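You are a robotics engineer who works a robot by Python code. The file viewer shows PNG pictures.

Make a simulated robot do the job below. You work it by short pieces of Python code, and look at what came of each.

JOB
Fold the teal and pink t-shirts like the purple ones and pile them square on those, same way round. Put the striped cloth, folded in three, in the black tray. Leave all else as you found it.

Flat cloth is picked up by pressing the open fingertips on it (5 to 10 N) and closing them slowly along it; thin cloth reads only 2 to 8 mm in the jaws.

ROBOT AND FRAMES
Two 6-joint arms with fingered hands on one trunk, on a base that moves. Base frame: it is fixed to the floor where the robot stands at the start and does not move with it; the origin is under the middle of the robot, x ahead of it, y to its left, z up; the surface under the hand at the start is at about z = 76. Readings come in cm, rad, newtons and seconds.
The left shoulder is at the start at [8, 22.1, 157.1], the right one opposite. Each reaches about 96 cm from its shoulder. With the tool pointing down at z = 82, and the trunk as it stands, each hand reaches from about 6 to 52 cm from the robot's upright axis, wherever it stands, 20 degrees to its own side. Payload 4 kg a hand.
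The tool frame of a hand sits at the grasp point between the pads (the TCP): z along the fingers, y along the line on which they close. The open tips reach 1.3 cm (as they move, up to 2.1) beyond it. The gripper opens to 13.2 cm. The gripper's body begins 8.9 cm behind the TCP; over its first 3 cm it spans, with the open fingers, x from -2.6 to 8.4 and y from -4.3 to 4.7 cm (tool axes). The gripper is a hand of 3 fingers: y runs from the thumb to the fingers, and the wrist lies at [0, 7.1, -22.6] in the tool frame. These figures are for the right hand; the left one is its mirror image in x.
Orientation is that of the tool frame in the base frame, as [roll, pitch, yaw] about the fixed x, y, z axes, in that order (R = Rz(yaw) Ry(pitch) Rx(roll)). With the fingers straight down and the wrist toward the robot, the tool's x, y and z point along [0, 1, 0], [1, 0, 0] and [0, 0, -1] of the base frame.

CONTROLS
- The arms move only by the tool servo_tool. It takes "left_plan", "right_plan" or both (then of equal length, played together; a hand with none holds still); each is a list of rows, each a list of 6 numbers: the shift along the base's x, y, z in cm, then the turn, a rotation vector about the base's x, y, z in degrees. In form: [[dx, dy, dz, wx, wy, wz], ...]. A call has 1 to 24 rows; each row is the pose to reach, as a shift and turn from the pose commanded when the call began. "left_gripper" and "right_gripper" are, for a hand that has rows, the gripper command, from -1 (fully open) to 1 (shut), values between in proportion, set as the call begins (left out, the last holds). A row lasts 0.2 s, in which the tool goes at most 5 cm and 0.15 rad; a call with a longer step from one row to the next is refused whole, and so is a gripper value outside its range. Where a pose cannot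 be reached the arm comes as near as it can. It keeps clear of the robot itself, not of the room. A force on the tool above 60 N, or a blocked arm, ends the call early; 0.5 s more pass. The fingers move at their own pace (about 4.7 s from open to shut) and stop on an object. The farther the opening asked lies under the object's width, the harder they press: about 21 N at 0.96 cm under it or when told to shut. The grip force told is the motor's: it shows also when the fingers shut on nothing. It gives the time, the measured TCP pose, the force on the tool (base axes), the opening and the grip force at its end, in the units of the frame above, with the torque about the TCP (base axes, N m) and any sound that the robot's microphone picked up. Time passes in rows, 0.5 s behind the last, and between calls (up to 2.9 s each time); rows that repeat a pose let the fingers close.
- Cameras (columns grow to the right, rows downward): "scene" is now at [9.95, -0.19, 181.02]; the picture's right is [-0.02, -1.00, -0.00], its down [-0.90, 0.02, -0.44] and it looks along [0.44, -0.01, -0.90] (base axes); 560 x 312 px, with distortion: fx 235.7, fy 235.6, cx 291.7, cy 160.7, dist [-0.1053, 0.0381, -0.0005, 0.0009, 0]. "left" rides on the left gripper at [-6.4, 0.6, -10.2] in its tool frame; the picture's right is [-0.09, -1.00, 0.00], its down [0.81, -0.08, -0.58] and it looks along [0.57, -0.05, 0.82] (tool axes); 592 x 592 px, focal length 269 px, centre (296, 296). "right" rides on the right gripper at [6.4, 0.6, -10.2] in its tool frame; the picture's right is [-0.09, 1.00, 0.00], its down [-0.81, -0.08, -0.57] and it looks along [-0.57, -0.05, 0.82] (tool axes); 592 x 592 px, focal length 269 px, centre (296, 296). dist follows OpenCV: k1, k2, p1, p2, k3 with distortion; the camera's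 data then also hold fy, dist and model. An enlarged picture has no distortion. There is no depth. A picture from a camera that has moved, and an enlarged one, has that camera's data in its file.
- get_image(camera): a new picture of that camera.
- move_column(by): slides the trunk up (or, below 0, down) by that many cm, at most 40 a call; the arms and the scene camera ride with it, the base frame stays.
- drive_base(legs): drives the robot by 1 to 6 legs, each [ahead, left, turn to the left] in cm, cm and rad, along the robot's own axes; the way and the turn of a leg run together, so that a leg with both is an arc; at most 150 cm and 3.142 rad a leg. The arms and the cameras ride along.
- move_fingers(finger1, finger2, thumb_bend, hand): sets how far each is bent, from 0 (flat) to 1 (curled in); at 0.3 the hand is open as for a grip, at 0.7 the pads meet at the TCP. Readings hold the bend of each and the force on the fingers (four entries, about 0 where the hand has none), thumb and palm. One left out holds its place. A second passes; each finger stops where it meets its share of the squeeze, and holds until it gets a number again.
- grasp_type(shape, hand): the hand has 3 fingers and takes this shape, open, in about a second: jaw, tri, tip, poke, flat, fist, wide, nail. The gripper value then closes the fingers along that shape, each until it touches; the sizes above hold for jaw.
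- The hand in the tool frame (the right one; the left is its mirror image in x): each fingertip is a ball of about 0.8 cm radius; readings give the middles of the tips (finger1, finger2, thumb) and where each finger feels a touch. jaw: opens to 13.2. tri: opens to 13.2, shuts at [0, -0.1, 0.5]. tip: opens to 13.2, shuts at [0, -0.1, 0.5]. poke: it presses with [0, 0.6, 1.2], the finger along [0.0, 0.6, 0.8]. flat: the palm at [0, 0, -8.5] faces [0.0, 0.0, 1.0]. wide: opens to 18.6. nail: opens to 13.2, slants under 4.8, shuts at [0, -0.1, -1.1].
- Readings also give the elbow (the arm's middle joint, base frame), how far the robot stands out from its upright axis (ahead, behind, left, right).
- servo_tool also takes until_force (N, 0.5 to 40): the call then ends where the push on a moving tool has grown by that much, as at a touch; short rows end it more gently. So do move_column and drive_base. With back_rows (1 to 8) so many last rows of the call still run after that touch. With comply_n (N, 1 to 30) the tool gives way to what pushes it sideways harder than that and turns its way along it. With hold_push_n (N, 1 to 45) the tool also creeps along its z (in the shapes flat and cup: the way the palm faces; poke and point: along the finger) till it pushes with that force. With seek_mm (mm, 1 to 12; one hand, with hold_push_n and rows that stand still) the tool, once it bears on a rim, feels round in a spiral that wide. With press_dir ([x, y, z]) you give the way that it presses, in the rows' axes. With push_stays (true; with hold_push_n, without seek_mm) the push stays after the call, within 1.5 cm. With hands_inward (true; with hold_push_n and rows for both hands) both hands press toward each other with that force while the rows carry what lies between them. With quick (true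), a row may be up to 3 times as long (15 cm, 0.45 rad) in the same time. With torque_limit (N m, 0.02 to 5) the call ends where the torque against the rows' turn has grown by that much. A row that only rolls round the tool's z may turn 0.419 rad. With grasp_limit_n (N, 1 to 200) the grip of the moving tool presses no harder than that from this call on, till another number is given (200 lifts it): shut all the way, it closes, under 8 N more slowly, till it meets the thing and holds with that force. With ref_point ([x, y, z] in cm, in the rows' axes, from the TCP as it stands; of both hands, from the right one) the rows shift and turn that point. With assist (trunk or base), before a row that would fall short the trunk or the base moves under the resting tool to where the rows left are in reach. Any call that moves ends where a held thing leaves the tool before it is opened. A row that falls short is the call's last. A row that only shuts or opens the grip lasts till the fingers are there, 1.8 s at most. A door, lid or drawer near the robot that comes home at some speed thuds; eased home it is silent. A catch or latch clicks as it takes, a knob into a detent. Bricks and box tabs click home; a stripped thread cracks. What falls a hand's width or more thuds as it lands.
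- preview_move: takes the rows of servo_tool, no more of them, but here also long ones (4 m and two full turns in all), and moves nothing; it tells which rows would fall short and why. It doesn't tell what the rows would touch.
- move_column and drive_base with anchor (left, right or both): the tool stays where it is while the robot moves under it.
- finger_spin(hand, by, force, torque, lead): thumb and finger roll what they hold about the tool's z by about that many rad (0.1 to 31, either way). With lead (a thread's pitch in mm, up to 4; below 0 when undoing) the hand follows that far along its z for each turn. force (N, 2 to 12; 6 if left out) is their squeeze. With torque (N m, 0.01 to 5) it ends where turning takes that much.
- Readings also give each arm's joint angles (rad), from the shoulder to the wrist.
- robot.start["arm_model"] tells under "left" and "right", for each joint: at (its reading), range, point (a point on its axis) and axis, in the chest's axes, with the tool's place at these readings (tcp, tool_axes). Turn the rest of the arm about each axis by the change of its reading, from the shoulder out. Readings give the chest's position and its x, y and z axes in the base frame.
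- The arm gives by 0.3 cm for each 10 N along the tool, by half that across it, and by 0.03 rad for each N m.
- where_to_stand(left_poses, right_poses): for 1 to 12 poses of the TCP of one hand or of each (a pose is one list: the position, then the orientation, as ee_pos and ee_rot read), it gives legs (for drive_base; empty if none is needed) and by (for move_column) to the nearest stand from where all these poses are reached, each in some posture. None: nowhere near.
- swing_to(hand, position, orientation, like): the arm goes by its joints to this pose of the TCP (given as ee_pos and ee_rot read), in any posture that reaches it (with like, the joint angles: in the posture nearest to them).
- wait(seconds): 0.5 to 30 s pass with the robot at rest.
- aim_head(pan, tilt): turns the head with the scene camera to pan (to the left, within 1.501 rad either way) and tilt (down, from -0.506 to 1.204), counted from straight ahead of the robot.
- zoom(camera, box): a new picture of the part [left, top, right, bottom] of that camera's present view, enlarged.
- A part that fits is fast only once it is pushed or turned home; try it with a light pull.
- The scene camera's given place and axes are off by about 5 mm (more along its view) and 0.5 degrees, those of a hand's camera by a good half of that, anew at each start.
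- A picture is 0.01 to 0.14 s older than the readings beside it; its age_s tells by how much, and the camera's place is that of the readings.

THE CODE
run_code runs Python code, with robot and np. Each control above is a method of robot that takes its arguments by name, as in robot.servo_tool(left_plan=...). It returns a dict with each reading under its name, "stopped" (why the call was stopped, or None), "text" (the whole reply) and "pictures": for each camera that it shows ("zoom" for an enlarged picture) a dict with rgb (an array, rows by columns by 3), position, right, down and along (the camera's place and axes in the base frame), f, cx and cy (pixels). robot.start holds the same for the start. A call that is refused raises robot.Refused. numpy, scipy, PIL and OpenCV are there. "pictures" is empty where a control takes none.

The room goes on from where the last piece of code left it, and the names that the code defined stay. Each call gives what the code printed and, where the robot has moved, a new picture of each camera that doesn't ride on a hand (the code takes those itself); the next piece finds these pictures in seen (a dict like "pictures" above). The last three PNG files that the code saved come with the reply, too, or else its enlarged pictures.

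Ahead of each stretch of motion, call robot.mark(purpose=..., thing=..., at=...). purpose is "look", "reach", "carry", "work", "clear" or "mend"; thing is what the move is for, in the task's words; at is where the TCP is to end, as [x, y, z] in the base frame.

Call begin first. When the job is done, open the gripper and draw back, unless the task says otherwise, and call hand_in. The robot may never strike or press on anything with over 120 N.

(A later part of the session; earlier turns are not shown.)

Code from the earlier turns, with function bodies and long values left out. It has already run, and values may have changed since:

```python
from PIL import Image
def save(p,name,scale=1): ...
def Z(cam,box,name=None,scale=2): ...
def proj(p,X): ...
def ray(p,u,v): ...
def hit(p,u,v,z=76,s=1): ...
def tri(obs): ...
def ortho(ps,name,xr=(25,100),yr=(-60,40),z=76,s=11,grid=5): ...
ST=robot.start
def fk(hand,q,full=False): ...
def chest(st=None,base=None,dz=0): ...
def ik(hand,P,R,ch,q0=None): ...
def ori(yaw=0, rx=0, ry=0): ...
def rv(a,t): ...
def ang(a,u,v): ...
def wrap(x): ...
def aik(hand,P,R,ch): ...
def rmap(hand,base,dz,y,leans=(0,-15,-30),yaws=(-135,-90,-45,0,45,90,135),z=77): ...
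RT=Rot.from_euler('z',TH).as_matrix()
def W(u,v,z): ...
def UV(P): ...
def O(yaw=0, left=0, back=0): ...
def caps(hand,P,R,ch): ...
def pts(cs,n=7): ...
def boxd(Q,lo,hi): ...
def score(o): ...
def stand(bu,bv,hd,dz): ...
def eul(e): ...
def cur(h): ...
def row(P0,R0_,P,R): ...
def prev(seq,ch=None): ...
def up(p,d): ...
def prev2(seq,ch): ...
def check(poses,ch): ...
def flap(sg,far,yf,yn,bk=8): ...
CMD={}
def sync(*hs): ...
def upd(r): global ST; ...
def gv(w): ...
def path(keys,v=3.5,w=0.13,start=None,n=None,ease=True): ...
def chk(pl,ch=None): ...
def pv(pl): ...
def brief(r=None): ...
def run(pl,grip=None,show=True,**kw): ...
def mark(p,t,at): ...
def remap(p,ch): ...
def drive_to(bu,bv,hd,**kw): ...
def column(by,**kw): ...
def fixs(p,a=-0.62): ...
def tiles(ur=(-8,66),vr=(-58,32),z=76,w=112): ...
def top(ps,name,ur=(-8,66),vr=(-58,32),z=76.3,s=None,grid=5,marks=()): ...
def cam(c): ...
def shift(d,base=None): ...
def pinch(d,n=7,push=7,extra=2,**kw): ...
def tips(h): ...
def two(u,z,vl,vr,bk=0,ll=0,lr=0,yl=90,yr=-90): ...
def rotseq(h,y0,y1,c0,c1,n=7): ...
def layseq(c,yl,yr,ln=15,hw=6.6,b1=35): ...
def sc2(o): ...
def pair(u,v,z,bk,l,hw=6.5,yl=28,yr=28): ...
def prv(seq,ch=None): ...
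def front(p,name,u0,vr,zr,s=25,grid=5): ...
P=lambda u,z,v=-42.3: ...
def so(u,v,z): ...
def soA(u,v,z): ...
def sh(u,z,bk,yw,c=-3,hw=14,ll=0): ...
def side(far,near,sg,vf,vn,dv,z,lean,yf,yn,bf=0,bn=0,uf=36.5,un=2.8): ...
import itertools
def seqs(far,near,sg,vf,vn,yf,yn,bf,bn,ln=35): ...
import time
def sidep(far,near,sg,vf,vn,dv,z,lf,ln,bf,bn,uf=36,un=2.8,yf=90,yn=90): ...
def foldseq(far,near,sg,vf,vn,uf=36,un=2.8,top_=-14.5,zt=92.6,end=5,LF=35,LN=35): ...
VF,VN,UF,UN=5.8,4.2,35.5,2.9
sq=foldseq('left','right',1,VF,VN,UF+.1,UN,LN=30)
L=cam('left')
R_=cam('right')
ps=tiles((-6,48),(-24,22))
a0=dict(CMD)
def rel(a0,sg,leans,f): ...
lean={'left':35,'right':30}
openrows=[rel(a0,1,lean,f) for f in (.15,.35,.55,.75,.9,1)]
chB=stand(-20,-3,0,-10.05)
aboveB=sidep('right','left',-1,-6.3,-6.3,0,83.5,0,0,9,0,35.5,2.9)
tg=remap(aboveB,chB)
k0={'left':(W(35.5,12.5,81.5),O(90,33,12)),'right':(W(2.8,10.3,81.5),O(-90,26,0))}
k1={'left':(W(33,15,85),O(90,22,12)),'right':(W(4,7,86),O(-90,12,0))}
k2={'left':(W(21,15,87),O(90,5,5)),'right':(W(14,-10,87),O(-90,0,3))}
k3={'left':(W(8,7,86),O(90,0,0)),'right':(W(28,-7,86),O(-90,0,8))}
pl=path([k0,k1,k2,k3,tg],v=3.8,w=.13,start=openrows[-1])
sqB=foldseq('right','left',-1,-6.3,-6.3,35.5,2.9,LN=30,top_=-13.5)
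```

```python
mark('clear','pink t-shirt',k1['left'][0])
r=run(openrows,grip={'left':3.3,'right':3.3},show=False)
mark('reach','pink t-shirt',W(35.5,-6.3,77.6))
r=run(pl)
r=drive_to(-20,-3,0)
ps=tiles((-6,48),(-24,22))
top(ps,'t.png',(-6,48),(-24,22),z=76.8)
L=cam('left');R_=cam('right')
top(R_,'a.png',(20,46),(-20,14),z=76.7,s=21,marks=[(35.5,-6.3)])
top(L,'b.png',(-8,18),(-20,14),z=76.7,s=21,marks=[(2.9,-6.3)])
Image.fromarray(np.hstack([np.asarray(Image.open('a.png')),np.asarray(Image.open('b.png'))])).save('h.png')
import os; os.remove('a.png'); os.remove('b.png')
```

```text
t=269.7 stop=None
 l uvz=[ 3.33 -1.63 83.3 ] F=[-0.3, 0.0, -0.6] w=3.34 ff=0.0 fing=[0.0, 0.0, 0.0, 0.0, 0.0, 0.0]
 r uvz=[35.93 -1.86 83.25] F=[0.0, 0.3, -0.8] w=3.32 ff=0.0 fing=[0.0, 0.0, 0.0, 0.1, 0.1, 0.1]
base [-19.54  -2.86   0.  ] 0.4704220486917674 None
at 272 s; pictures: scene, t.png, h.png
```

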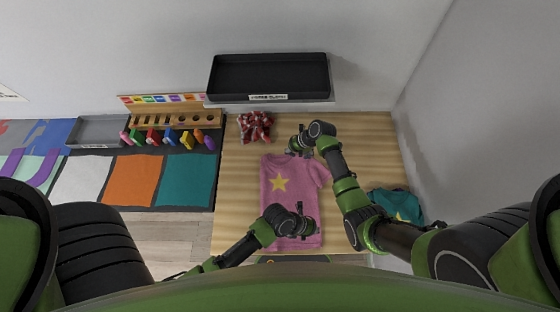

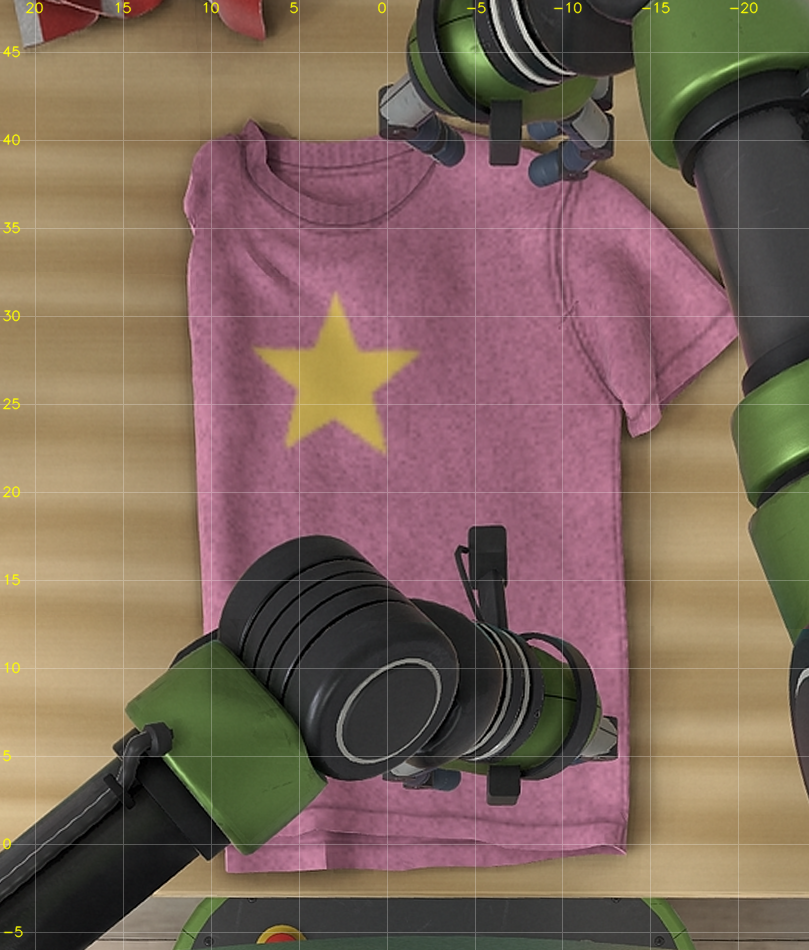

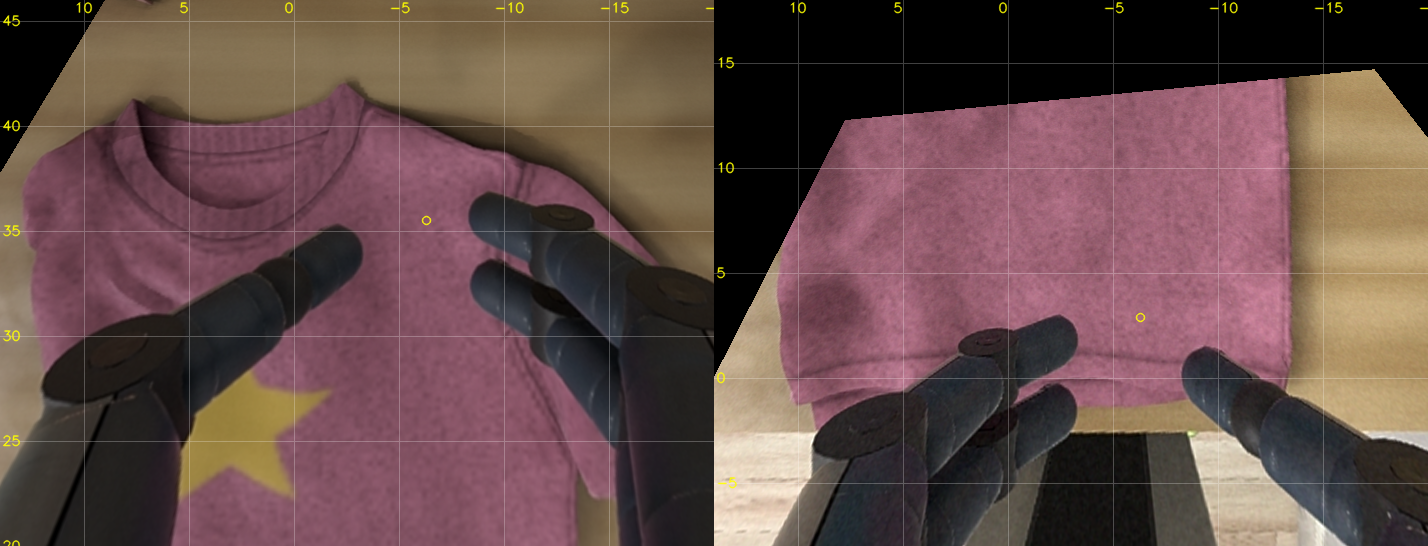

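```python
VF,VN,UF,UN=-5.9,-6.6,35.8,2.9
g=sidep('right','left',-1,VF,VN,0,78.3,0,0,2,0,UF,UN)
r=run(path([g],v=1.8),show=False)
r=run([dict(CMD)]*5,hold_push_n=6)
r=pinch({'left':(0,1.3,0),'right':(0,1.3,0)},n=7,push=7,extra=2)
a=Z('left',[120,130,480,490]);b=Z('right',[112,130,472,490])
Image.fromarray(np.hstack([a['rgb'],b['rgb']]).astype(np.uint8)).save('h.png')
sq=foldseq('right','left',-1,VF,VN,UF+.1,UN,LN=30,top_=-14,zt=92.4,end=2)
sq[5]=sidep('right','left',-1,VF,VN,-2,83,31,27,15,0,UF+.3,UN-.2)
sq[4]=sidep('right','left',-1,VF,VN,-7.7,88.4,19,16,22,0,UF+.3,UN-.2)
print(prv(sq[1:]))
```

```text
resync left 0.74
resync right 0.7
t=274.8 stop=None
 l uvz=[ 2.88 -6.72 77.57] F=[0.0, 1.6, 8.8] w=3.40 ff=0.1 fing=[0.0, 0.0, 0.0, 0.0, 0.0, 0.0]
 r uvz=[35.9  -6.   77.61] F=[-1.3, -0.6, 8.4] w=3.36 ff=0.1 fing=[0.0, 0.1, 0.0, 0.0, 0.1, 0.0]
resync left 0.07
resync right 0.06
t=277.3 stop=None
 l uvz=[ 2.95 -5.41 77.58] F=[-0.1, 0.5, 6.6] w=0.00 ff=20.6 fing=[0.0, 0.0, 0.0, 0.0, 0.0, 0.1]
 r uvz=[35.84 -4.68 77.61] F=[0.4, -0.4, 4.0] w=0.00 ff=20.5 fing=[0.0, 0.0, 0.1, 0.0, 0.0, 0.1]
every row is in reach
at 278 s; pictures: scene, h.png
```

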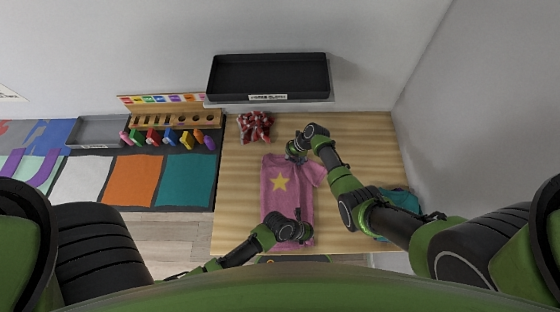

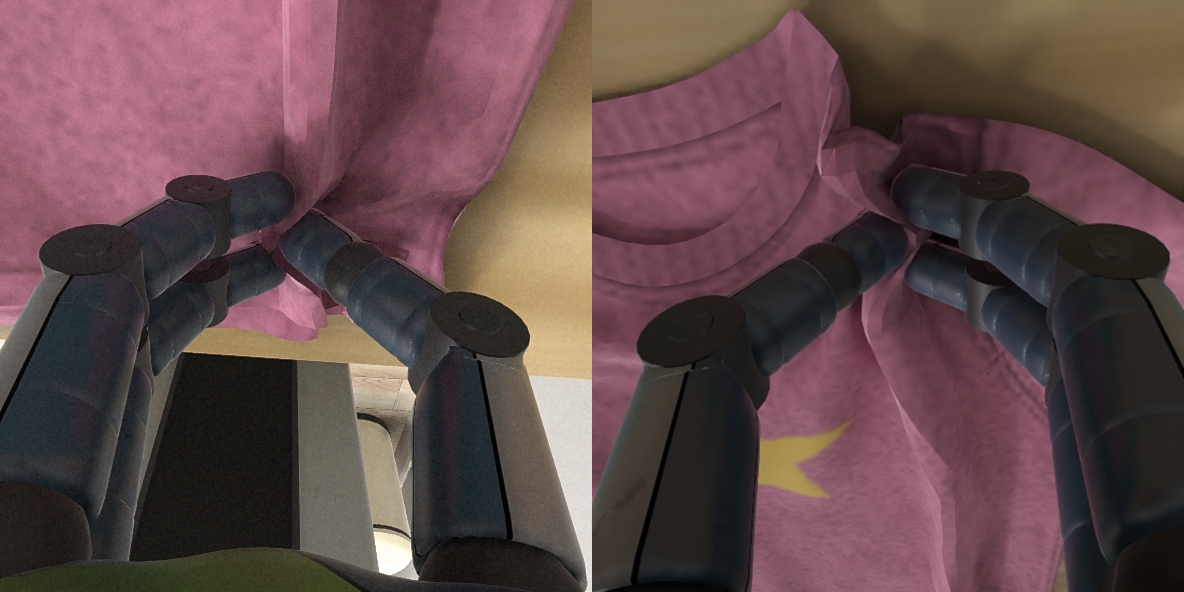

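```python
sq[3]['left']=(sq[3]['left'][0]-[0,0,.8],sq[3]['left'][1])
sq[2]['left']=(sq[2]['left'][0]-[0,0,.4],sq[2]['left'][1])
mark('work','pink t-shirt',sq[-1]['right'][0])
pl=path(sq[1:4],v=2.6,w=.1)
r=run(pl)
L=cam('left');R_=cam('right')
Image.fromarray(np.hstack([L['rgb'],R_['rgb']]).astype(np.uint8)).save('h.png')
c=Z('scene',[205,130,365,260],'c.png',2)
```

```text
t=280.2 stop=None
 l uvz=[ 2.65  7.42 91.35] F=[1.3, -0.2, -0.9] w=0.00 ff=21.7 fing=[0.0, 0.1, 0.1, 0.1, 0.0, 0.0]
 r uvz=[36.04  8.08 92.15] F=[-1.1, 0.8, -1.9] w=0.00 ff=21.1 fing=[0.1, 0.0, 0.1, 0.0, 0.0, 0.0]
at 281 s; pictures: scene, h.png, c.png
```

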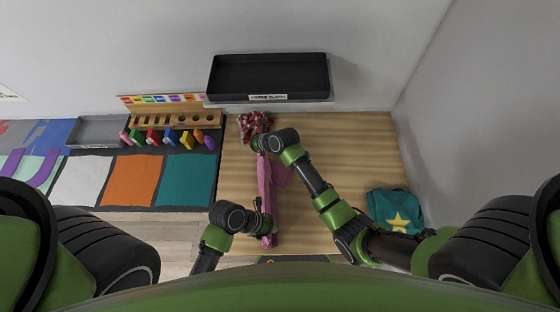

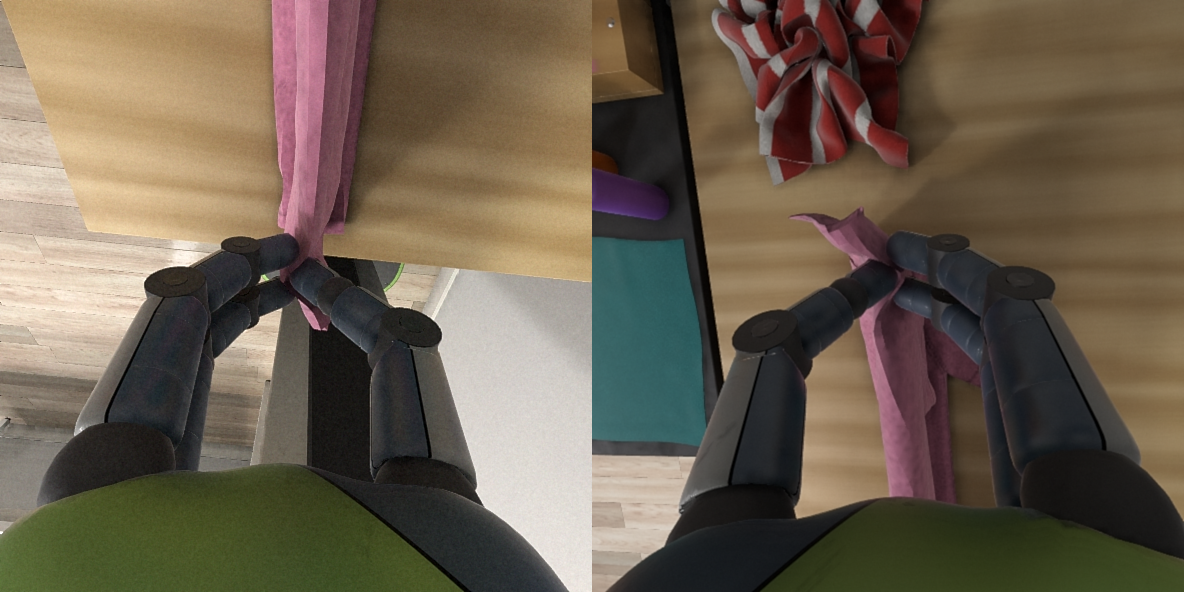

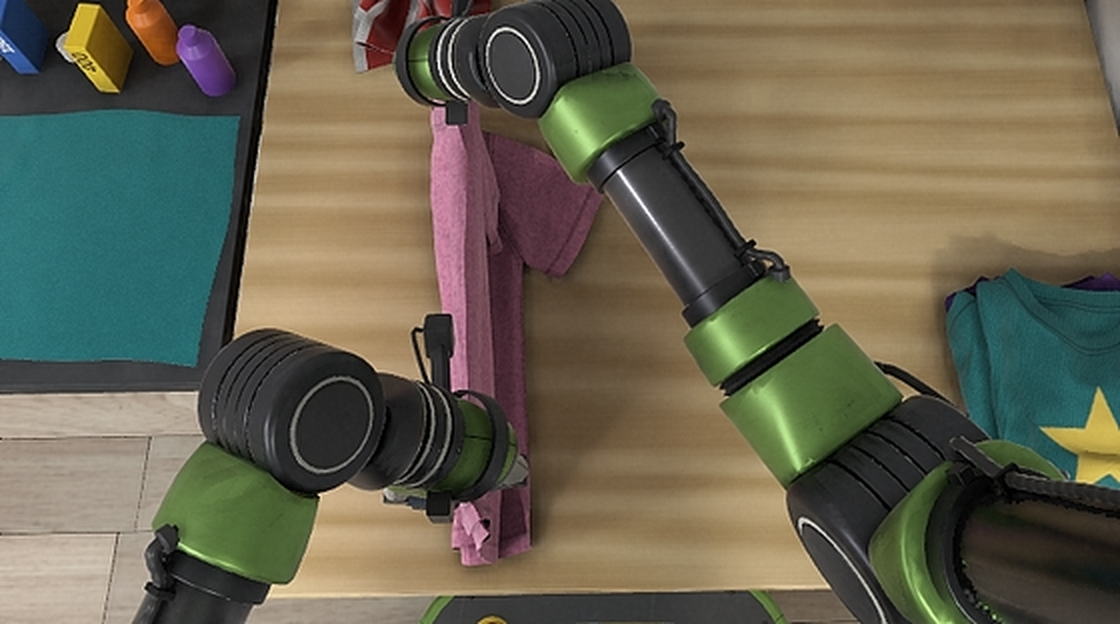

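```python
pl=path(sq[4:],v=2.0,w=.09)
print(chk(pl))
r=run(pl)
L=cam('left');R_=cam('right')
Image.fromarray(np.hstack([L['rgb'],R_['rgb']]).astype(np.uint8)).save('h.png')
ps=tiles((-6,48),(-20,20))
top(ps,'t.png',(-6,48),(-20,20),z=77.2)
```

```text
(12, {'lbody': (4.6, 11), 'rshelf': (4.0, 0), 'arms': (3.5, 9)})
t=284.0 stop=None
 l uvz=[ 2.61 -8.61 78.53] F=[1.4, 0.2, -1.3] w=0.00 ff=21.2 fing=[0.0, 0.1, 0.1, 0.0, 0.1, 0.0]
 r uvz=[36.04 -8.01 78.53] F=[0.2, -0.1, -1.2] w=0.00 ff=20.7 fing=[0.0, 0.1, 0.0, 0.1, 0.0, 0.0]
at 286 s; pictures: scene, h.png, t.png
```

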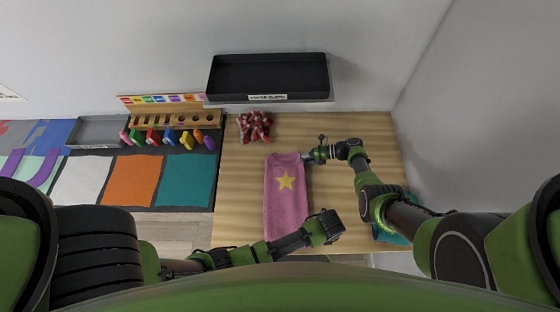

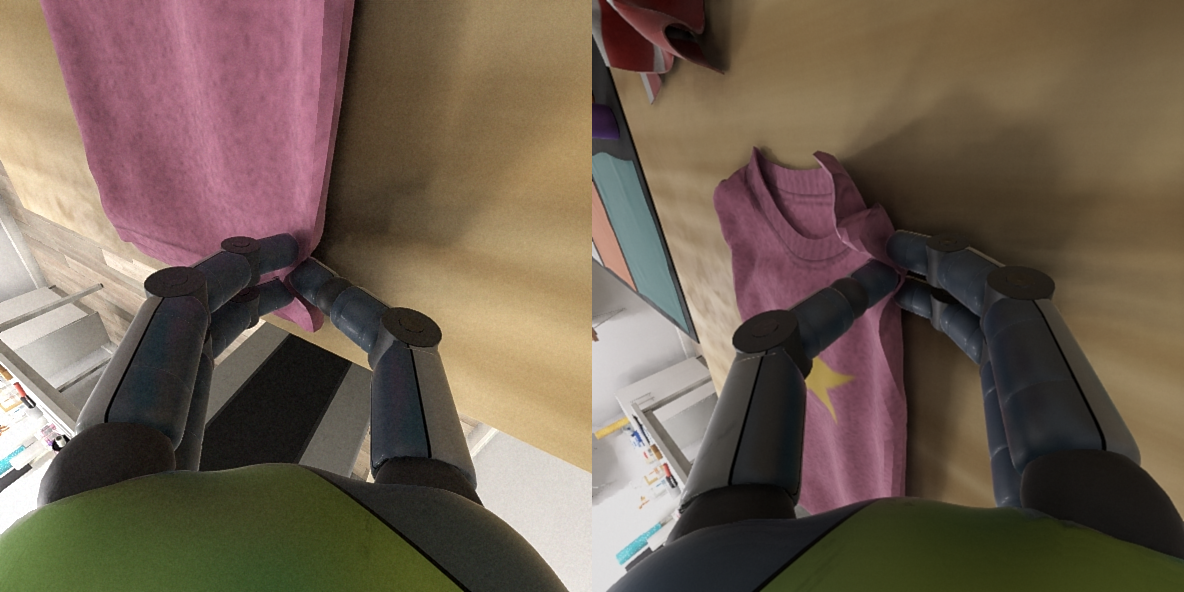

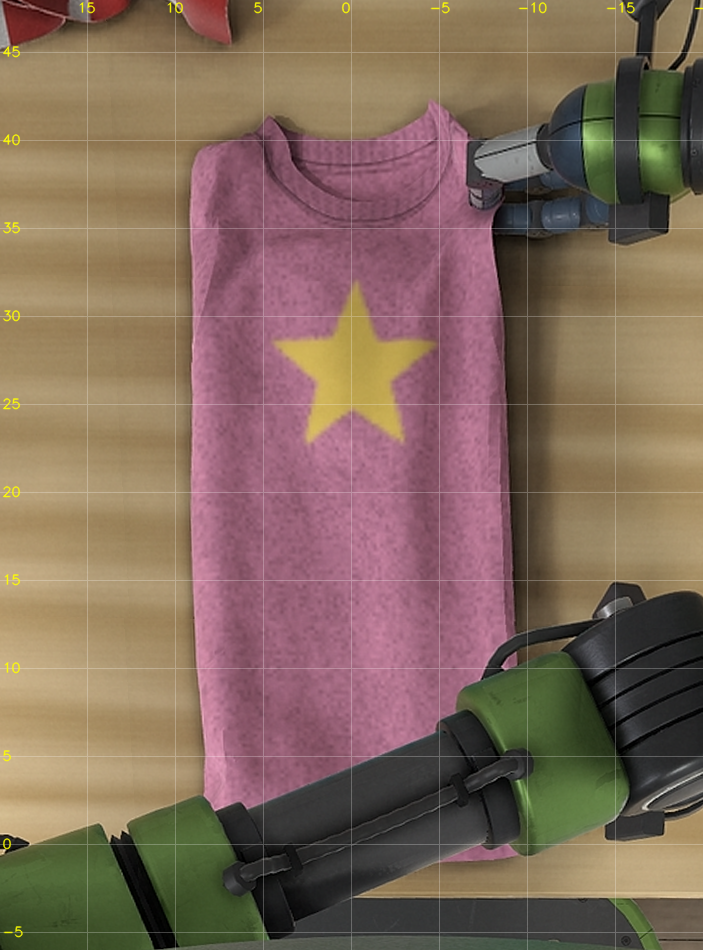

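```python
def worst(p,ch): 
    try: return min(((round(v*30,1) if k[1:]=='j' else v),k) for k,v in check(p,ch).items() if k[1:]!='i')
    except Exception as e: return (-99,'err')
t0=time.time(); res=[]
for bu,bv,hd,dz in itertools.product((-20,-26,-32),(-12,-4,4),(-8,4,16,28),(0,-5)):
    ch=stand(bu,bv,hd,dz)
    for yw in (20,28,35):
        w=[worst(pair(20,0,78,0,0,6.5,yw,yw),ch),worst(pair(20,0,88,22,5,6.5,yw,yw),ch),worst(pair(21,0,102,48,12,6.5,yw,yw),ch)]
        res.append((min(w)[0],bu,bv,hd,dz,yw,w))
res.sort(key=lambda x:-x[0])
for yw in (20,28,35):
    for x in [x for x in res if x[5]==yw][:6]: print(x)
print(time.time()-t0)
```

```text
(-0.0, -20, -4, 4, 0, 20, [(-0.0, 'arms'), (0.1, 'arms'), (0.3, 'arms')])
(-0.0, -20, 4, -8, 0, 20, [(-0.0, 'arms'), (0.1, 'arms'), (0.3, 'arms')])
(-0.0, -20, 4, -8, -5, 20, [(-0.0, 'arms'), (0.1, 'arms'), (0.3, 'arms')])
(-0.0, -20, 4, 4, 0, 20, [(-0.0, 'arms'), (0.1, 'arms'), (0.3, 'arms')])
(-0.0, -20, 4, 4, -5, 20, [(-0.0, 'arms'), (0.1, 'arms'), (0.0, 'rj')])
(-0.0, -20, 4, 16, -5, 20, [(-0.0, 'arms'), (0.1, 'arms'), (0.3, 'arms')])
(0.8, -20, 4, -8, 0, 28, [(1.2, 'arms'), (1.0, 'arms'), (0.8, 'arms')])
(0.8, -20, 4, 4, 0, 28, [(1.2, 'arms'), (1.0, 'arms'), (0.8, 'arms')])
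(0.8, -26, 4, -8, -5, 28, [(1.2, 'arms'), (1.0, 'arms'), (0.8, 'arms')])
(0.3, -20, -4, 4, 0, 28, [(1.2, 'arms'), (1.0, 'arms'), (0.3, 'rj')])
(0.3, -26, 4, 4, -5, 28, [(1.2, 'arms'), (1.0, 'arms'), (0.3, 'rj')])
(-0.6, -20, 4, -8, -5, 28, [(1.2, 'arms'), (0.9, 'rj'), (-0.6, 'rj')])
(1.4, -20, 4, -8, 0, 35, [(1.7, 'arms'), (1.5, 'arms'), (1.4, 'arms')])
(1.4, -20, 4, 4, 0, 35, [(1.7, 'arms'), (1.5, 'arms'), (1.4, 'arms')])
(0.6, -26, 4, -8, -5, 35, [(1.7, 'arms'), (1.5, 'arms'), (0.6, 'rj')])
(-0.0, -26, 4, 4, -5, 35, [(1.7, 'arms'), (1.2, 'rj'), (-0.0, 'rj')])
(-0.9, -20, -4, 4, 0, 35, [(1.7, 'arms'), (1.5, 'arms'), (-0.9, 'rj')])
(-1.2, -20, 4, -8, -5, 35, [(1.7, 'arms'), (0.9, 'rj'), (-1.2, 'rj')])
1.028266191482544
at 286 s; pictures: none, as the robot has not moved
```

```python
for st in((-19.5,-2.9,0,0),(-19.5,-2.9,0,1.5),(-19.5,-2.9,0,-3),(-20,2,0,0),(-20,4,-8,0),(-22,6,-8,0),(-20,0,-8,0)):
    ch=stand(*st)
    for yw in (25,33):
        o=[check(p,ch) for p in (pair(20,0,84,6,0,6.5,yw,yw),pair(20,0,78,0,0,6.5,yw,yw),pair(20,0,88,26,3,6.5,yw,yw),pair(21,0,102,55,8,6.5,yw,yw))]
        print(st,yw,[(x['lj'],x['li'],x['rj'],x['ri'],x['arms'],min(x['lbody'],x['rbody'])) for x in o])
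```

```text
(-19.5, -2.9, 0, 0) 25 [(0.26, 5, 0.13, 5, 0.9, 10.6), (0.4, 5, 0.41, 3, 0.9, 14.5), (0.48, 5, 0.22, 5, 0.8, 8.5), (0.46, 3, 0.19, 5, 0.7, 6.8)]
(-19.5, -2.9, 0, 0) 33 [(0.31, 5, 0.13, 5, 1.6, 10.5), (0.44, 5, 0.41, 3, 1.6, 14.1), (0.53, 5, 0.2, 5, 1.4, 8.3), (0.47, 3, 0.14, 5, 1.3, 6.7)]
(-19.5, -2.9, 0, 1.5) 25 [(0.3, 5, 0.19, 5, 0.9, 10.9), (0.48, 5, -0.07, 3, 0.9, 15.6), (0.52, 5, 0.27, 5, 0.8, 8.5), (0.51, 3, 0.23, 5, 0.7, 6.8)]
(-19.5, -2.9, 0, 1.5) 33 [(0.35, 5, 0.18, 5, 1.6, 10.7), (0.51, 5, -0.07, 3, 1.6, 15.2), (0.57, 5, 0.25, 5, 1.4, 8.3), (0.51, 3, 0.17, 5, 1.3, 6.7)]
(-19.5, -2.9, 0, -3) 25 [(0.17, 5, 0.03, 5, 0.9, 10.2), (0.28, 5, 0.22, 5, 0.9, 12.9), (0.4, 5, 0.13, 5, 0.8, 8.5), (0.37, 3, 0.11, 5, 0.7, 6.8)]
(-19.5, -2.9, 0, -3) 33 [(0.22, 5, 0.03, 5, 1.6, 10.0), (0.33, 5, 0.22, 5, 1.6, 12.6), (0.45, 5, 0.11, 5, 1.4, 8.3), (0.38, 3, 0.06, 5, 1.3, 6.7)]
(-20, 2, 0, 0) 25 [(0.31, 5, 0.12, 5, 0.9, 10.8), (0.48, 5, 0.34, 5, 0.9, 15.3), (0.52, 5, 0.24, 5, 0.8, 9.0), (0.5, 3, 0.25, 5, 0.7, 7.9)]
(-20, 2, 0, 0) 33 [(0.37, 5, 0.12, 5, 1.6, 10.6), (0.52, 5, 0.34, 5, 1.6, 14.7), (0.59, 5, 0.22, 5, 1.4, 8.9), (0.51, 3, 0.21, 5, 1.3, 7.7)]
(-20, 4, -8, 0) 25 [(0.32, 5, 0.14, 5, 0.9, 10.3), (0.46, 5, 0.21, 3, 0.9, 13.8), (0.55, 5, 0.25, 5, 0.8, 8.7), (0.47, 3, 0.29, 5, 0.7, 7.5)]
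(-20, 4, -8, 0) 33 [(0.38, 5, 0.15, 5, 1.6, 10.2), (0.5, 5, 0.28, 3, 1.6, 13.3), (0.62, 5, 0.25, 5, 1.4, 8.6), (0.47, 3, 0.26, 5, 1.3, 7.3)]
(-22, 6, -8, 0) 25 [(0.35, 5, 0.16, 5, 0.9, 11.3), (0.51, 5, -0.08, 3, 0.9, 15.9), (0.56, 5, 0.27, 5, 0.8, 9.1), (0.52, 3, 0.34, 5, 0.7, 8.2)]
(-22, 6, -8, 0) 33 [(0.41, 5, 0.17, 5, 1.6, 11.0), (0.55, 5, -0.07, 3, 1.6, 15.5), (0.63, 5, 0.27, 5, 1.4, 9.0), (0.52, 3, 0.31, 5, 1.3, 8.0)]
(-20, 0, -8, 0) 25 [(0.27, 5, 0.16, 5, 0.9, 10.2), (0.4, 5, -0.09, 3, 0.9, 13.5), (0.51, 5, 0.24, 5, 0.8, 8.3), (0.44, 3, 0.24, 5, 0.7, 6.8)]
(-20, 0, -8, 0) 33 [(0.33, 5, 0.16, 5, 1.6, 10.1), (0.44, 5, -0.09, 3, 1.6, 13.1), (0.57, 5, 0.23, 5, 1.4, 8.1), (0.44, 3, 0.2, 5, 1.3, 6.6)]
at 286 s; pictures: none, as the robot has not moved
```

```python
a0=dict(CMD)
openrows=[rel(a0,-1,{'right':35,'left':30},f) for f in (.15,.35,.55,.75,.9,1)]
k0={'right':(W(36,-9.6,81.5),O(-90,-33,12)),'left':(W(2.7,-9.8,81.5),O(90,-26,0))}
k1={'right':(W(33,-12,84.5),O(-80,-20,12)),'left':(W(5,-7,85),O(85,-12,3))}
k2={'right':(W(25,-11,85),O(-45,-3,14)),'left':(W(16,7,85),O(60,0,12))}
pl=path([k0,k1,k2],v=3.6,w=.13,start=openrows[-1])
print(chk(openrows),chk(pl)); print(pv(openrows[-1:]+pl))
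for dz in (0,3,6,10): print(dz,worst(k2,chest(dz=dz)))
ab=pair(20,-.2,83,5,0,6.4,28,28)
k3={'right':(W(21.5,-9,85),O(-5,0,14)),'left':(W(19,8,85),O(40,0,10))}
pl2=path([k3,ab],v=3,w=.14,start=k2)
print(chk(pl2,chest(dz=10))); print(prv(pl2,chest(dz=10)))
```

```text
(6, {'lbody': (4.7, 0), 'arms': (4.4, 5)}) (10, {'lbody': (4.7, 0), 'rj': (0.23, 9, 5), 'arms': (3.2, 0)})
every row is in reach
0 (6.9, 'rj')
3 (9.0, 'rj')
6 (9.6, 'lbody')
10 (9.6, 'lbody')
(11, {'rj': (0.15, 9, 5), 'arms': (1.0, 10)})
every row is in reach
at 286 s; pictures: scene
```

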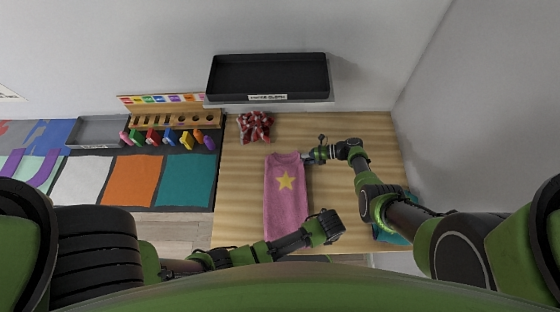

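```python
mark('clear','pink t-shirt',k1['right'][0])
r=run(openrows,grip={'left':4.2,'right':4.2},show=False)
mark('reach','pink t-shirt',W(20,-6.6,78))
r=run(pl)
r=column(10,anchor='both')
brief()
ps=tiles((-6,48),(-20,20))
top(ps,'t.png',(-6,48),(-20,20),z=77.2)
L=cam('left');R_=cam('right')
Image.fromarray(np.hstack([L['rgb'],R_['rgb']]).astype(np.uint8)).save('h.png')
```

```text
t=291.1 stop=None
 l uvz=[15.89  7.   84.7 ] F=[0.1, -1.2, -0.3] w=4.30 ff=0.0 fing=[0.0, 0.0, 0.0, 0.0, 0.0, 0.0]
 r uvz=[ 24.98 -10.98  84.89] F=[0.7, 0.7, -0.5] w=4.33 ff=0.0 fing=[0.0, 0.0, 0.0, 0.1, 0.0, 0.0]
chest [18.23, 3.32, 156.95] None
t=293.1 stop=None
 l uvz=[15.94  7.01 84.61] F=[-0.3, -0.3, -0.3] w=4.30 ff=0.1 fing=[0.0, 0.0, 0.0, 0.0, 0.0, 0.0]
 r uvz=[ 24.95 -10.93  84.85] F=[-0.1, 0.7, -1.0] w=4.33 ff=0.0 fing=[0.0, 0.1, 0.1, 0.0, 0.0, 0.1]
at 293 s; pictures: scene, t.png, h.png
```

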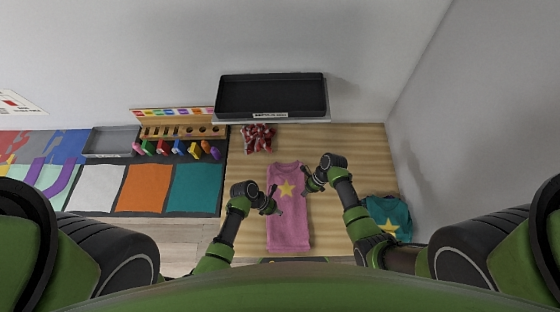

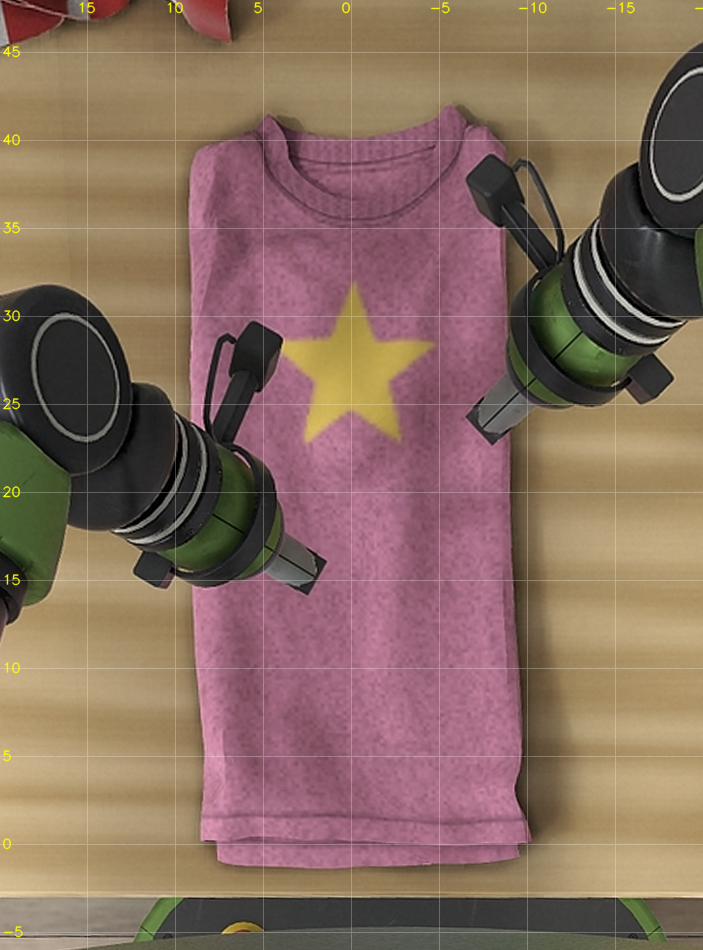

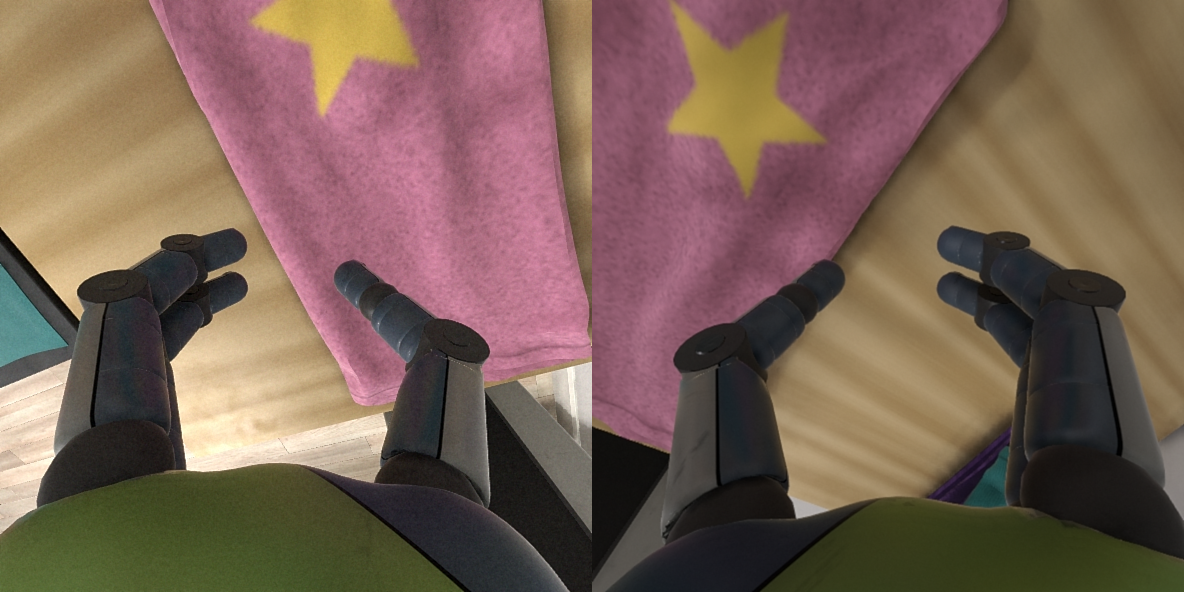

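```python
ps=tiles((-6,30),(-58,-26),z=80,w=94)
top(ps,'t.png',(-6,30),(-58,-26),z=81.5,s=26,marks=[(.2,-34),(22,-34),(.2,-51.8),(22,-51.8)])
c=Z('scene',[345,180,445,250],'c.png',2)
```

```text
at 293 s; pictures: t.png, c.png
```

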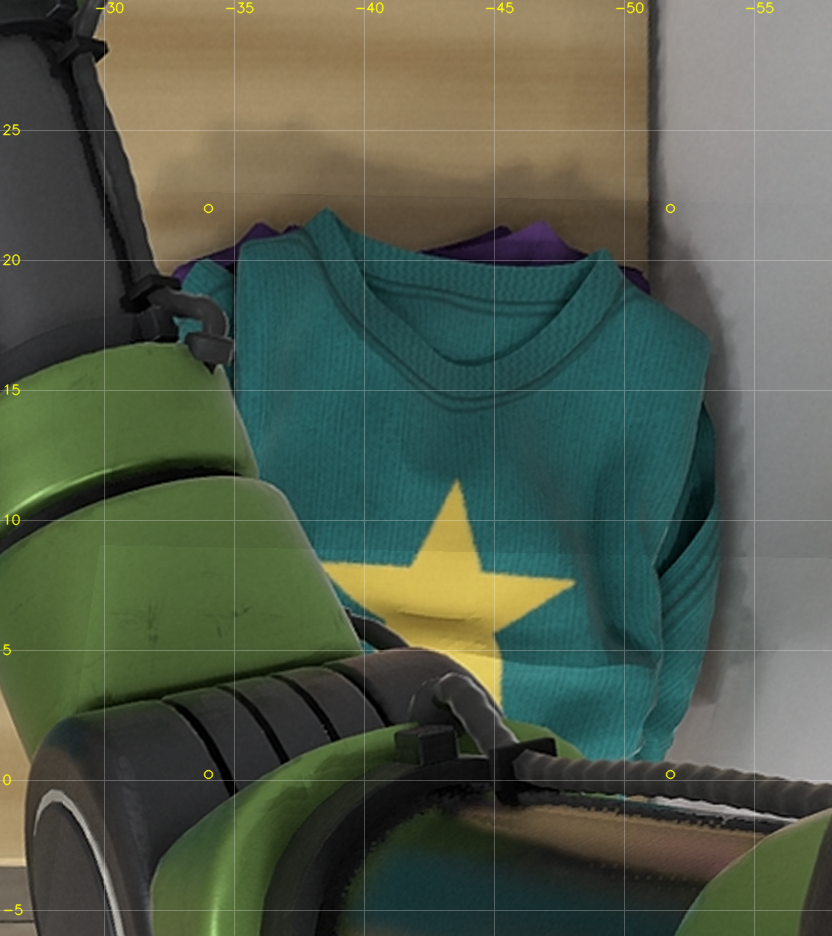

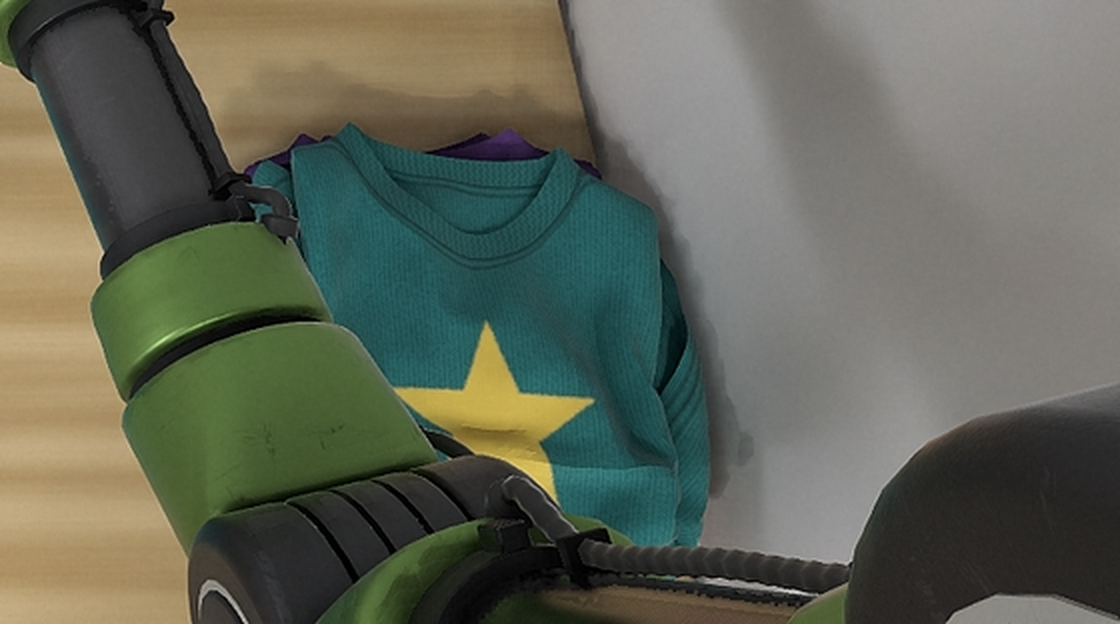

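```python
ab=pair(19.5,-.2,83,5,0,6.45,30,30); g=pair(19.5,-.2,78.9,0,0,6.45,30,30)
k3={'right':(W(21.5,-9,85),O(-5,0,14)),'left':(W(18.5,8,85),O(42,0,10))}
pl=path([k3,ab,g],v=2.6,w=.14)
print(chk(pl)); t=pv(pl); print(t)
if 'every row' in t:
    r=run(pl)
    r=run([dict(CMD)]*6,hold_push_n=7)
    print(tips('left'),tips('right'))
    a=Z('left',[120,130,480,490]);b=Z('right',[112,130,472,490])
    Image.fromarray(np.hstack([a['rgb'],b['rgb']]).astype(np.uint8)).save('h.png')
```

```text
(13, {'rj': (0.14, 9, 5), 'arms': (1.1, 9)})
every row is in reach
t=296.4 stop=None
 l uvz=[19.46  6.29 78.99] F=[0.0, -0.2, -0.4] w=4.30 ff=0.1 fing=[0.0, 0.0, 0.0, 0.1, 0.0, 0.0]
 r uvz=[19.47 -6.72 78.9 ] F=[0.5, 0.2, 0.1] w=4.33 ff=0.1 fing=[0.0, 0.0, 0.0, 0.0, 0.0, 0.0]
resync left 1.13
resync right 1.15
t=298.3 stop=None
 l uvz=[19.53  6.26 77.77] F=[-0.9, 0.0, 5.0] w=4.33 ff=0.1 fing=[0.1, 0.1, 0.0, 0.0, 0.0, 0.0]
 r uvz=[19.56 -6.62 77.75] F=[-0.2, -0.9, 6.0] w=4.28 ff=0.1 fing=[0.0, 0.0, 0.0, 0.0, 0.0, 0.0]
[array([22.63,  6.68, 77.32]), array([21.43,  8.74, 77.34]), array([16.92,  4.76, 77.36])] [array([21.46, -4.11, 77.23]), array([22.67, -6.19, 77.25]), array([16.99, -8.08, 77.38])]
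at 298 s; pictures: scene, h.png
```

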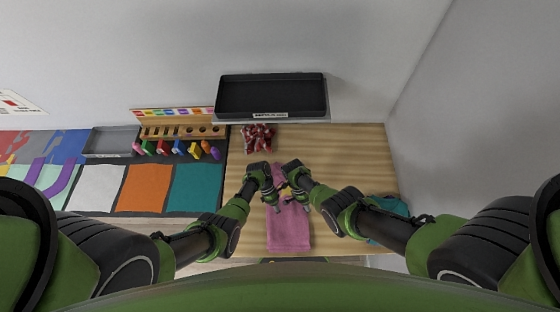

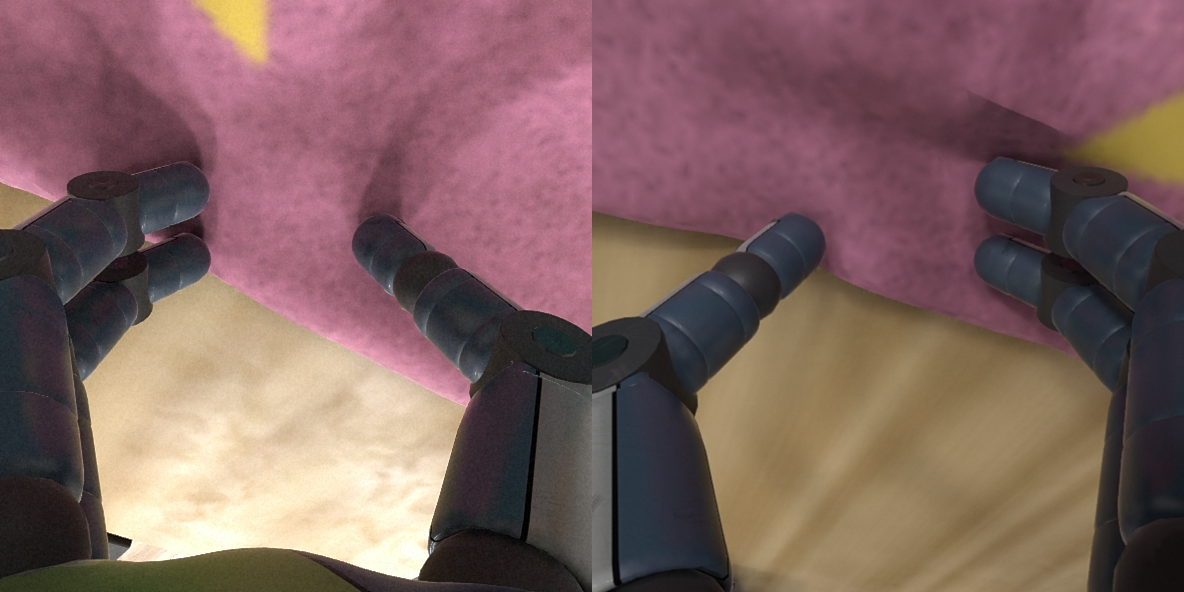

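```python
def pr(u,v,z,bk,ll,lr,hw,yl,yr,du=0): return {'left':(W(u+du,v+hw,z),O(yl,ll,bk)),'right':(W(u-du,v-hw,z),O(yr,lr,bk))}
for yl,yr,l,hw in((0,0,0,7),(0,0,6,7),(0,0,10,7),(0,0,14,7),(8,8,0,7),(8,8,6,7),(8,8,10,6.8),(15,15,0,6.8),(15,15,5,6.8),(-10,10,0,7),(-20,20,0,7),(-15,15,5,7),(25,-25,0,7),(40,-40,0,6.5)):
    p=pr(19.5,-.1,78,2,l,-l,hw,yl,yr); o=check(p,chest())
    print(yl,yr,l,hw,o['lj'],o['li'],o['rj'],o['ri'],o['arms'],'|',prv([up(p,2.5),p])[:200].replace('\n',' '))
```

```text
0 0 0 7 0.33 5 0.39 5 -3.2 | every row is in reach
0 0 6 7 0.33 5 0.39 5 -0.9 | every row is in reach
0 0 10 7 0.33 5 0.39 5 0.7 | every row is in reach
0 0 14 7 0.34 5 0.4 5 2.3 | every row is in reach
8 8 0 7 0.35 5 0.37 5 -2.2 | every row is in reach
8 8 6 7 0.35 5 0.37 5 -0.4 | every row is in reach
8 8 10 6.8 0.35 5 0.38 5 0.7 | every row is in reach
15 15 0 6.8 0.37 5 0.37 5 -0.9 | every row is in reach
15 15 5 6.8 0.37 5 0.37 5 0.2 | every row is in reach
-10 10 0 7 0.31 5 0.37 5 -3.2 | every row is in reach
-20 20 0 7 0.31 5 0.36 5 -2.8 | every row is in reach
-15 15 5 7 0.32 5 0.37 5 -1.2 | every row is in reach
25 -25 0 7 0.41 5 0.48 5 -1.5 | every row is in reach
40 -40 0 6.5 0.49 5 0.57 5 -0.4 | every row is in reach
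at 298 s; pictures: scene
```

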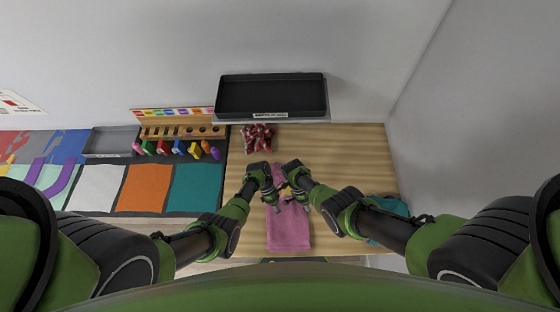

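```python
g=pr(19.5,-.15,78.5,4,12,-12,6.9,8,8)
print(check(g,chest()))
for h in g:
    P_,R0=g[h]; print(h,[np.round(UV(P_+R0@np.array(t)),2) for t in ST[h+'_fingertips']])
chC=stand(-26,-12,-8,0)
VC=-43
traj=[(25,102,50),(19,102.5,50),(12,98.2,48),(5.5,91.7,48),(2,87.2,48)]
res=[]
for yl,yr,ll,lr,db in itertools.product((0,15,30),(10,20,35),(10,20,30),(8,17),(-15,0,15)):
    ws=[]
    for u,z,bk in (traj[0],traj[2],traj[4]):
        p={'left':(W(u,VC+6.9,z),O(yl,ll,bk+db/2)),'right':(W(u,VC-6.9,z),O(yr,lr,bk-db/2))}
        ws.append(worst(p,chC))
    dev=[round(float(np.degrees(np.arccos(abs((RT.T@p[h][1][:,0])[1]))))) for h in p]
    res.append((min(ws)[0],sum(dev),dev,yl,yr,ll,lr,db,ws))
for x in sorted([x for x in res if x[0]>=1],key=lambda x:x[1])[:12]: print(x)
print([worst(pair(u,VC,z,bk,17,6.9,35,35),chC) for u,z,bk in traj])
```

```text
{'lj': 0.34, 'li': 5, 'lwall': 33.7, 'lshelf': 13.1, 'ltab': 9.0, 'lbody': 13.2, 'rj': 0.37, 'ri': 5, 'rwall': 22.7, 'rshelf': 13.0, 'rtab': 9.0, 'rbody': 12.8, 'arms': 1.7}
left [array([22.55,  5.9 , 78.41]), array([22.24,  8.22, 77.93]), array([16.55,  6.27, 77.99])]
right [array([22.21, -5.36, 78.51]), array([22.58, -7.7 , 78.04]), array([16.6 , -7.36, 77.87])]
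[(0.3, 'rwall'), (0.3, 'rwall'), (0.3, 'rwall'), (0.3, 'rwall'), (0.3, 'rwall')]
at 298 s; pictures: none, as the robot has not moved
```

```python
res=[]
for yl,yr,ll,lr,db in itertools.product((0,15,30),(0,10,20,35),(20,30,40),(17,23,30),(-20,0,20)):
    ws=[]
    for u,z,bk in (traj[0],traj[4]):
        p={'left':(W(u,VC+6.9,z),O(yl,ll,bk+db/2)),'right':(W(u,VC-6.9,z),O(yr,lr,bk-db/2))}
        ws.append(worst(p,chC))
    dev=[round(float(np.degrees(np.arccos(abs((RT.T@p[h][1][:,0])[1]))))) for h in p]
    res.append((min(ws)[0],sum(dev),dev,yl,yr,ll,lr,db,ws))
for x in sorted([x for x in res if x[0]>=1],key=lambda x:x[1])[:12]: print(x)
p=pair(2,VC,87,48,17,6.9,35,35); print(check(p,chC),[RT.T@p[h][1][:,0] for h in p])
```

```text
(1.3, 41, [29, 12], 0, 0, 40, 23, 20, [(1.3, 'rwall'), (1.3, 'rwall')])
(1.3, 45, [33, 12], 15, 0, 40, 23, 20, [(1.3, 'rwall'), (1.3, 'rwall')])
(1.3, 46, [29, 17], 0, 10, 40, 23, 20, [(1.3, 'rwall'), (1.3, 'rwall')])
(1.0, 47, [19, 28], 0, 20, 30, 30, -20, [(1.0, 'arms'), (1.0, 'arms')])
(1.4, 48, [29, 19], 0, 0, 40, 30, 0, [(1.4, 'rwall'), (1.4, 'rwall')])
(1.4, 48, [29, 19], 0, 0, 40, 30, 20, [(1.4, 'rwall'), (1.4, 'rwall')])
(1.3, 50, [33, 17], 15, 10, 40, 23, 20, [(1.3, 'rwall'), (1.3, 'rwall')])
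(1.2, 50, [25, 25], 15, 20, 30, 23, 0, [(1.2, 'rwall'), (1.2, 'rwall')])
(1.4, 51, [29, 22], 0, 10, 40, 30, 0, [(1.4, 'rwall'), (1.4, 'rwall')])
(1.4, 51, [29, 22], 0, 10, 40, 30, 20, [(1.4, 'rwall'), (1.4, 'rwall')])
(1.4, 52, [33, 19], 15, 0, 40, 30, 0, [(1.4, 'rwall'), (1.4, 'rwall')])
(1.4, 52, [33, 19], 15, 0, 40, 30, 20, [(1.4, 'rwall'), (1.4, 'rwall')])
{'lj': 0.58, 'li': 0, 'lwall': 11.6, 'lshelf': 46.2, 'ltab': 15.1, 'lbody': 3.2, 'rj': 0.63, 'ri': 1, 'rwall': 0.3, 'rshelf': 52.9, 'rtab': 15.1, 'rbody': 1.4, 'arms': 2.2} [array([-0.37274485,  0.79835919, -0.4729523 ]), array([-0.37274485,  0.79835919, -0.4729523 ])]
at 298 s; pictures: none, as the robot has not moved
```

```python
g=pr(19.5,-.15,78.5,4,12,-12,6.9,8,8)
pl=path([pr(19.5,-.2,80.3,1,3,-3,6.6,29,29),pr(19.5,-.15,80.6,3,9,-9,6.85,17,17),pr(19.5,-.15,80,4,12,-12,6.9,8.5,8.5),g],v=1.6,w=.13)
print(chk(pl))
r=run(pl,show=False)
r=run([dict(CMD)]*5,hold_push_n=7)
print(tips('left'),tips('right'))
a=Z('left',[120,130,480,490]);b=Z('right',[112,130,472,490])
Image.fromarray(np.hstack([a['rgb'],b['rgb']]).astype(np.uint8)).save('h.png')
```

```text
(8, {'arms': (1.6, 0)})
resync left 0.36
resync right 0.26
t=302.9 stop=None
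 l uvz=[19.51  6.73 78.14] F=[-1.4, 0.5, 6.1] w=4.20 ff=0.0 fing=[0.1, 0.0, 0.1, 0.1, 0.0, 0.0]
 r uvz=[19.44 -7.12 78.26] F=[0.1, -1.1, 7.3] w=4.16 ff=0.1 fing=[0.0, 0.0, 0.0, 0.0, 0.0, 0.0]
[array([22.61,  6.12, 78.03]), array([22.15,  8.46, 78.02]), array([16.62,  6.17, 77.39])] [array([22.05, -5.36, 78.74]), array([22.57, -7.56, 77.82]), array([16.6 , -7.41, 77.4 ])]
at 303 s; pictures: scene, h.png
```

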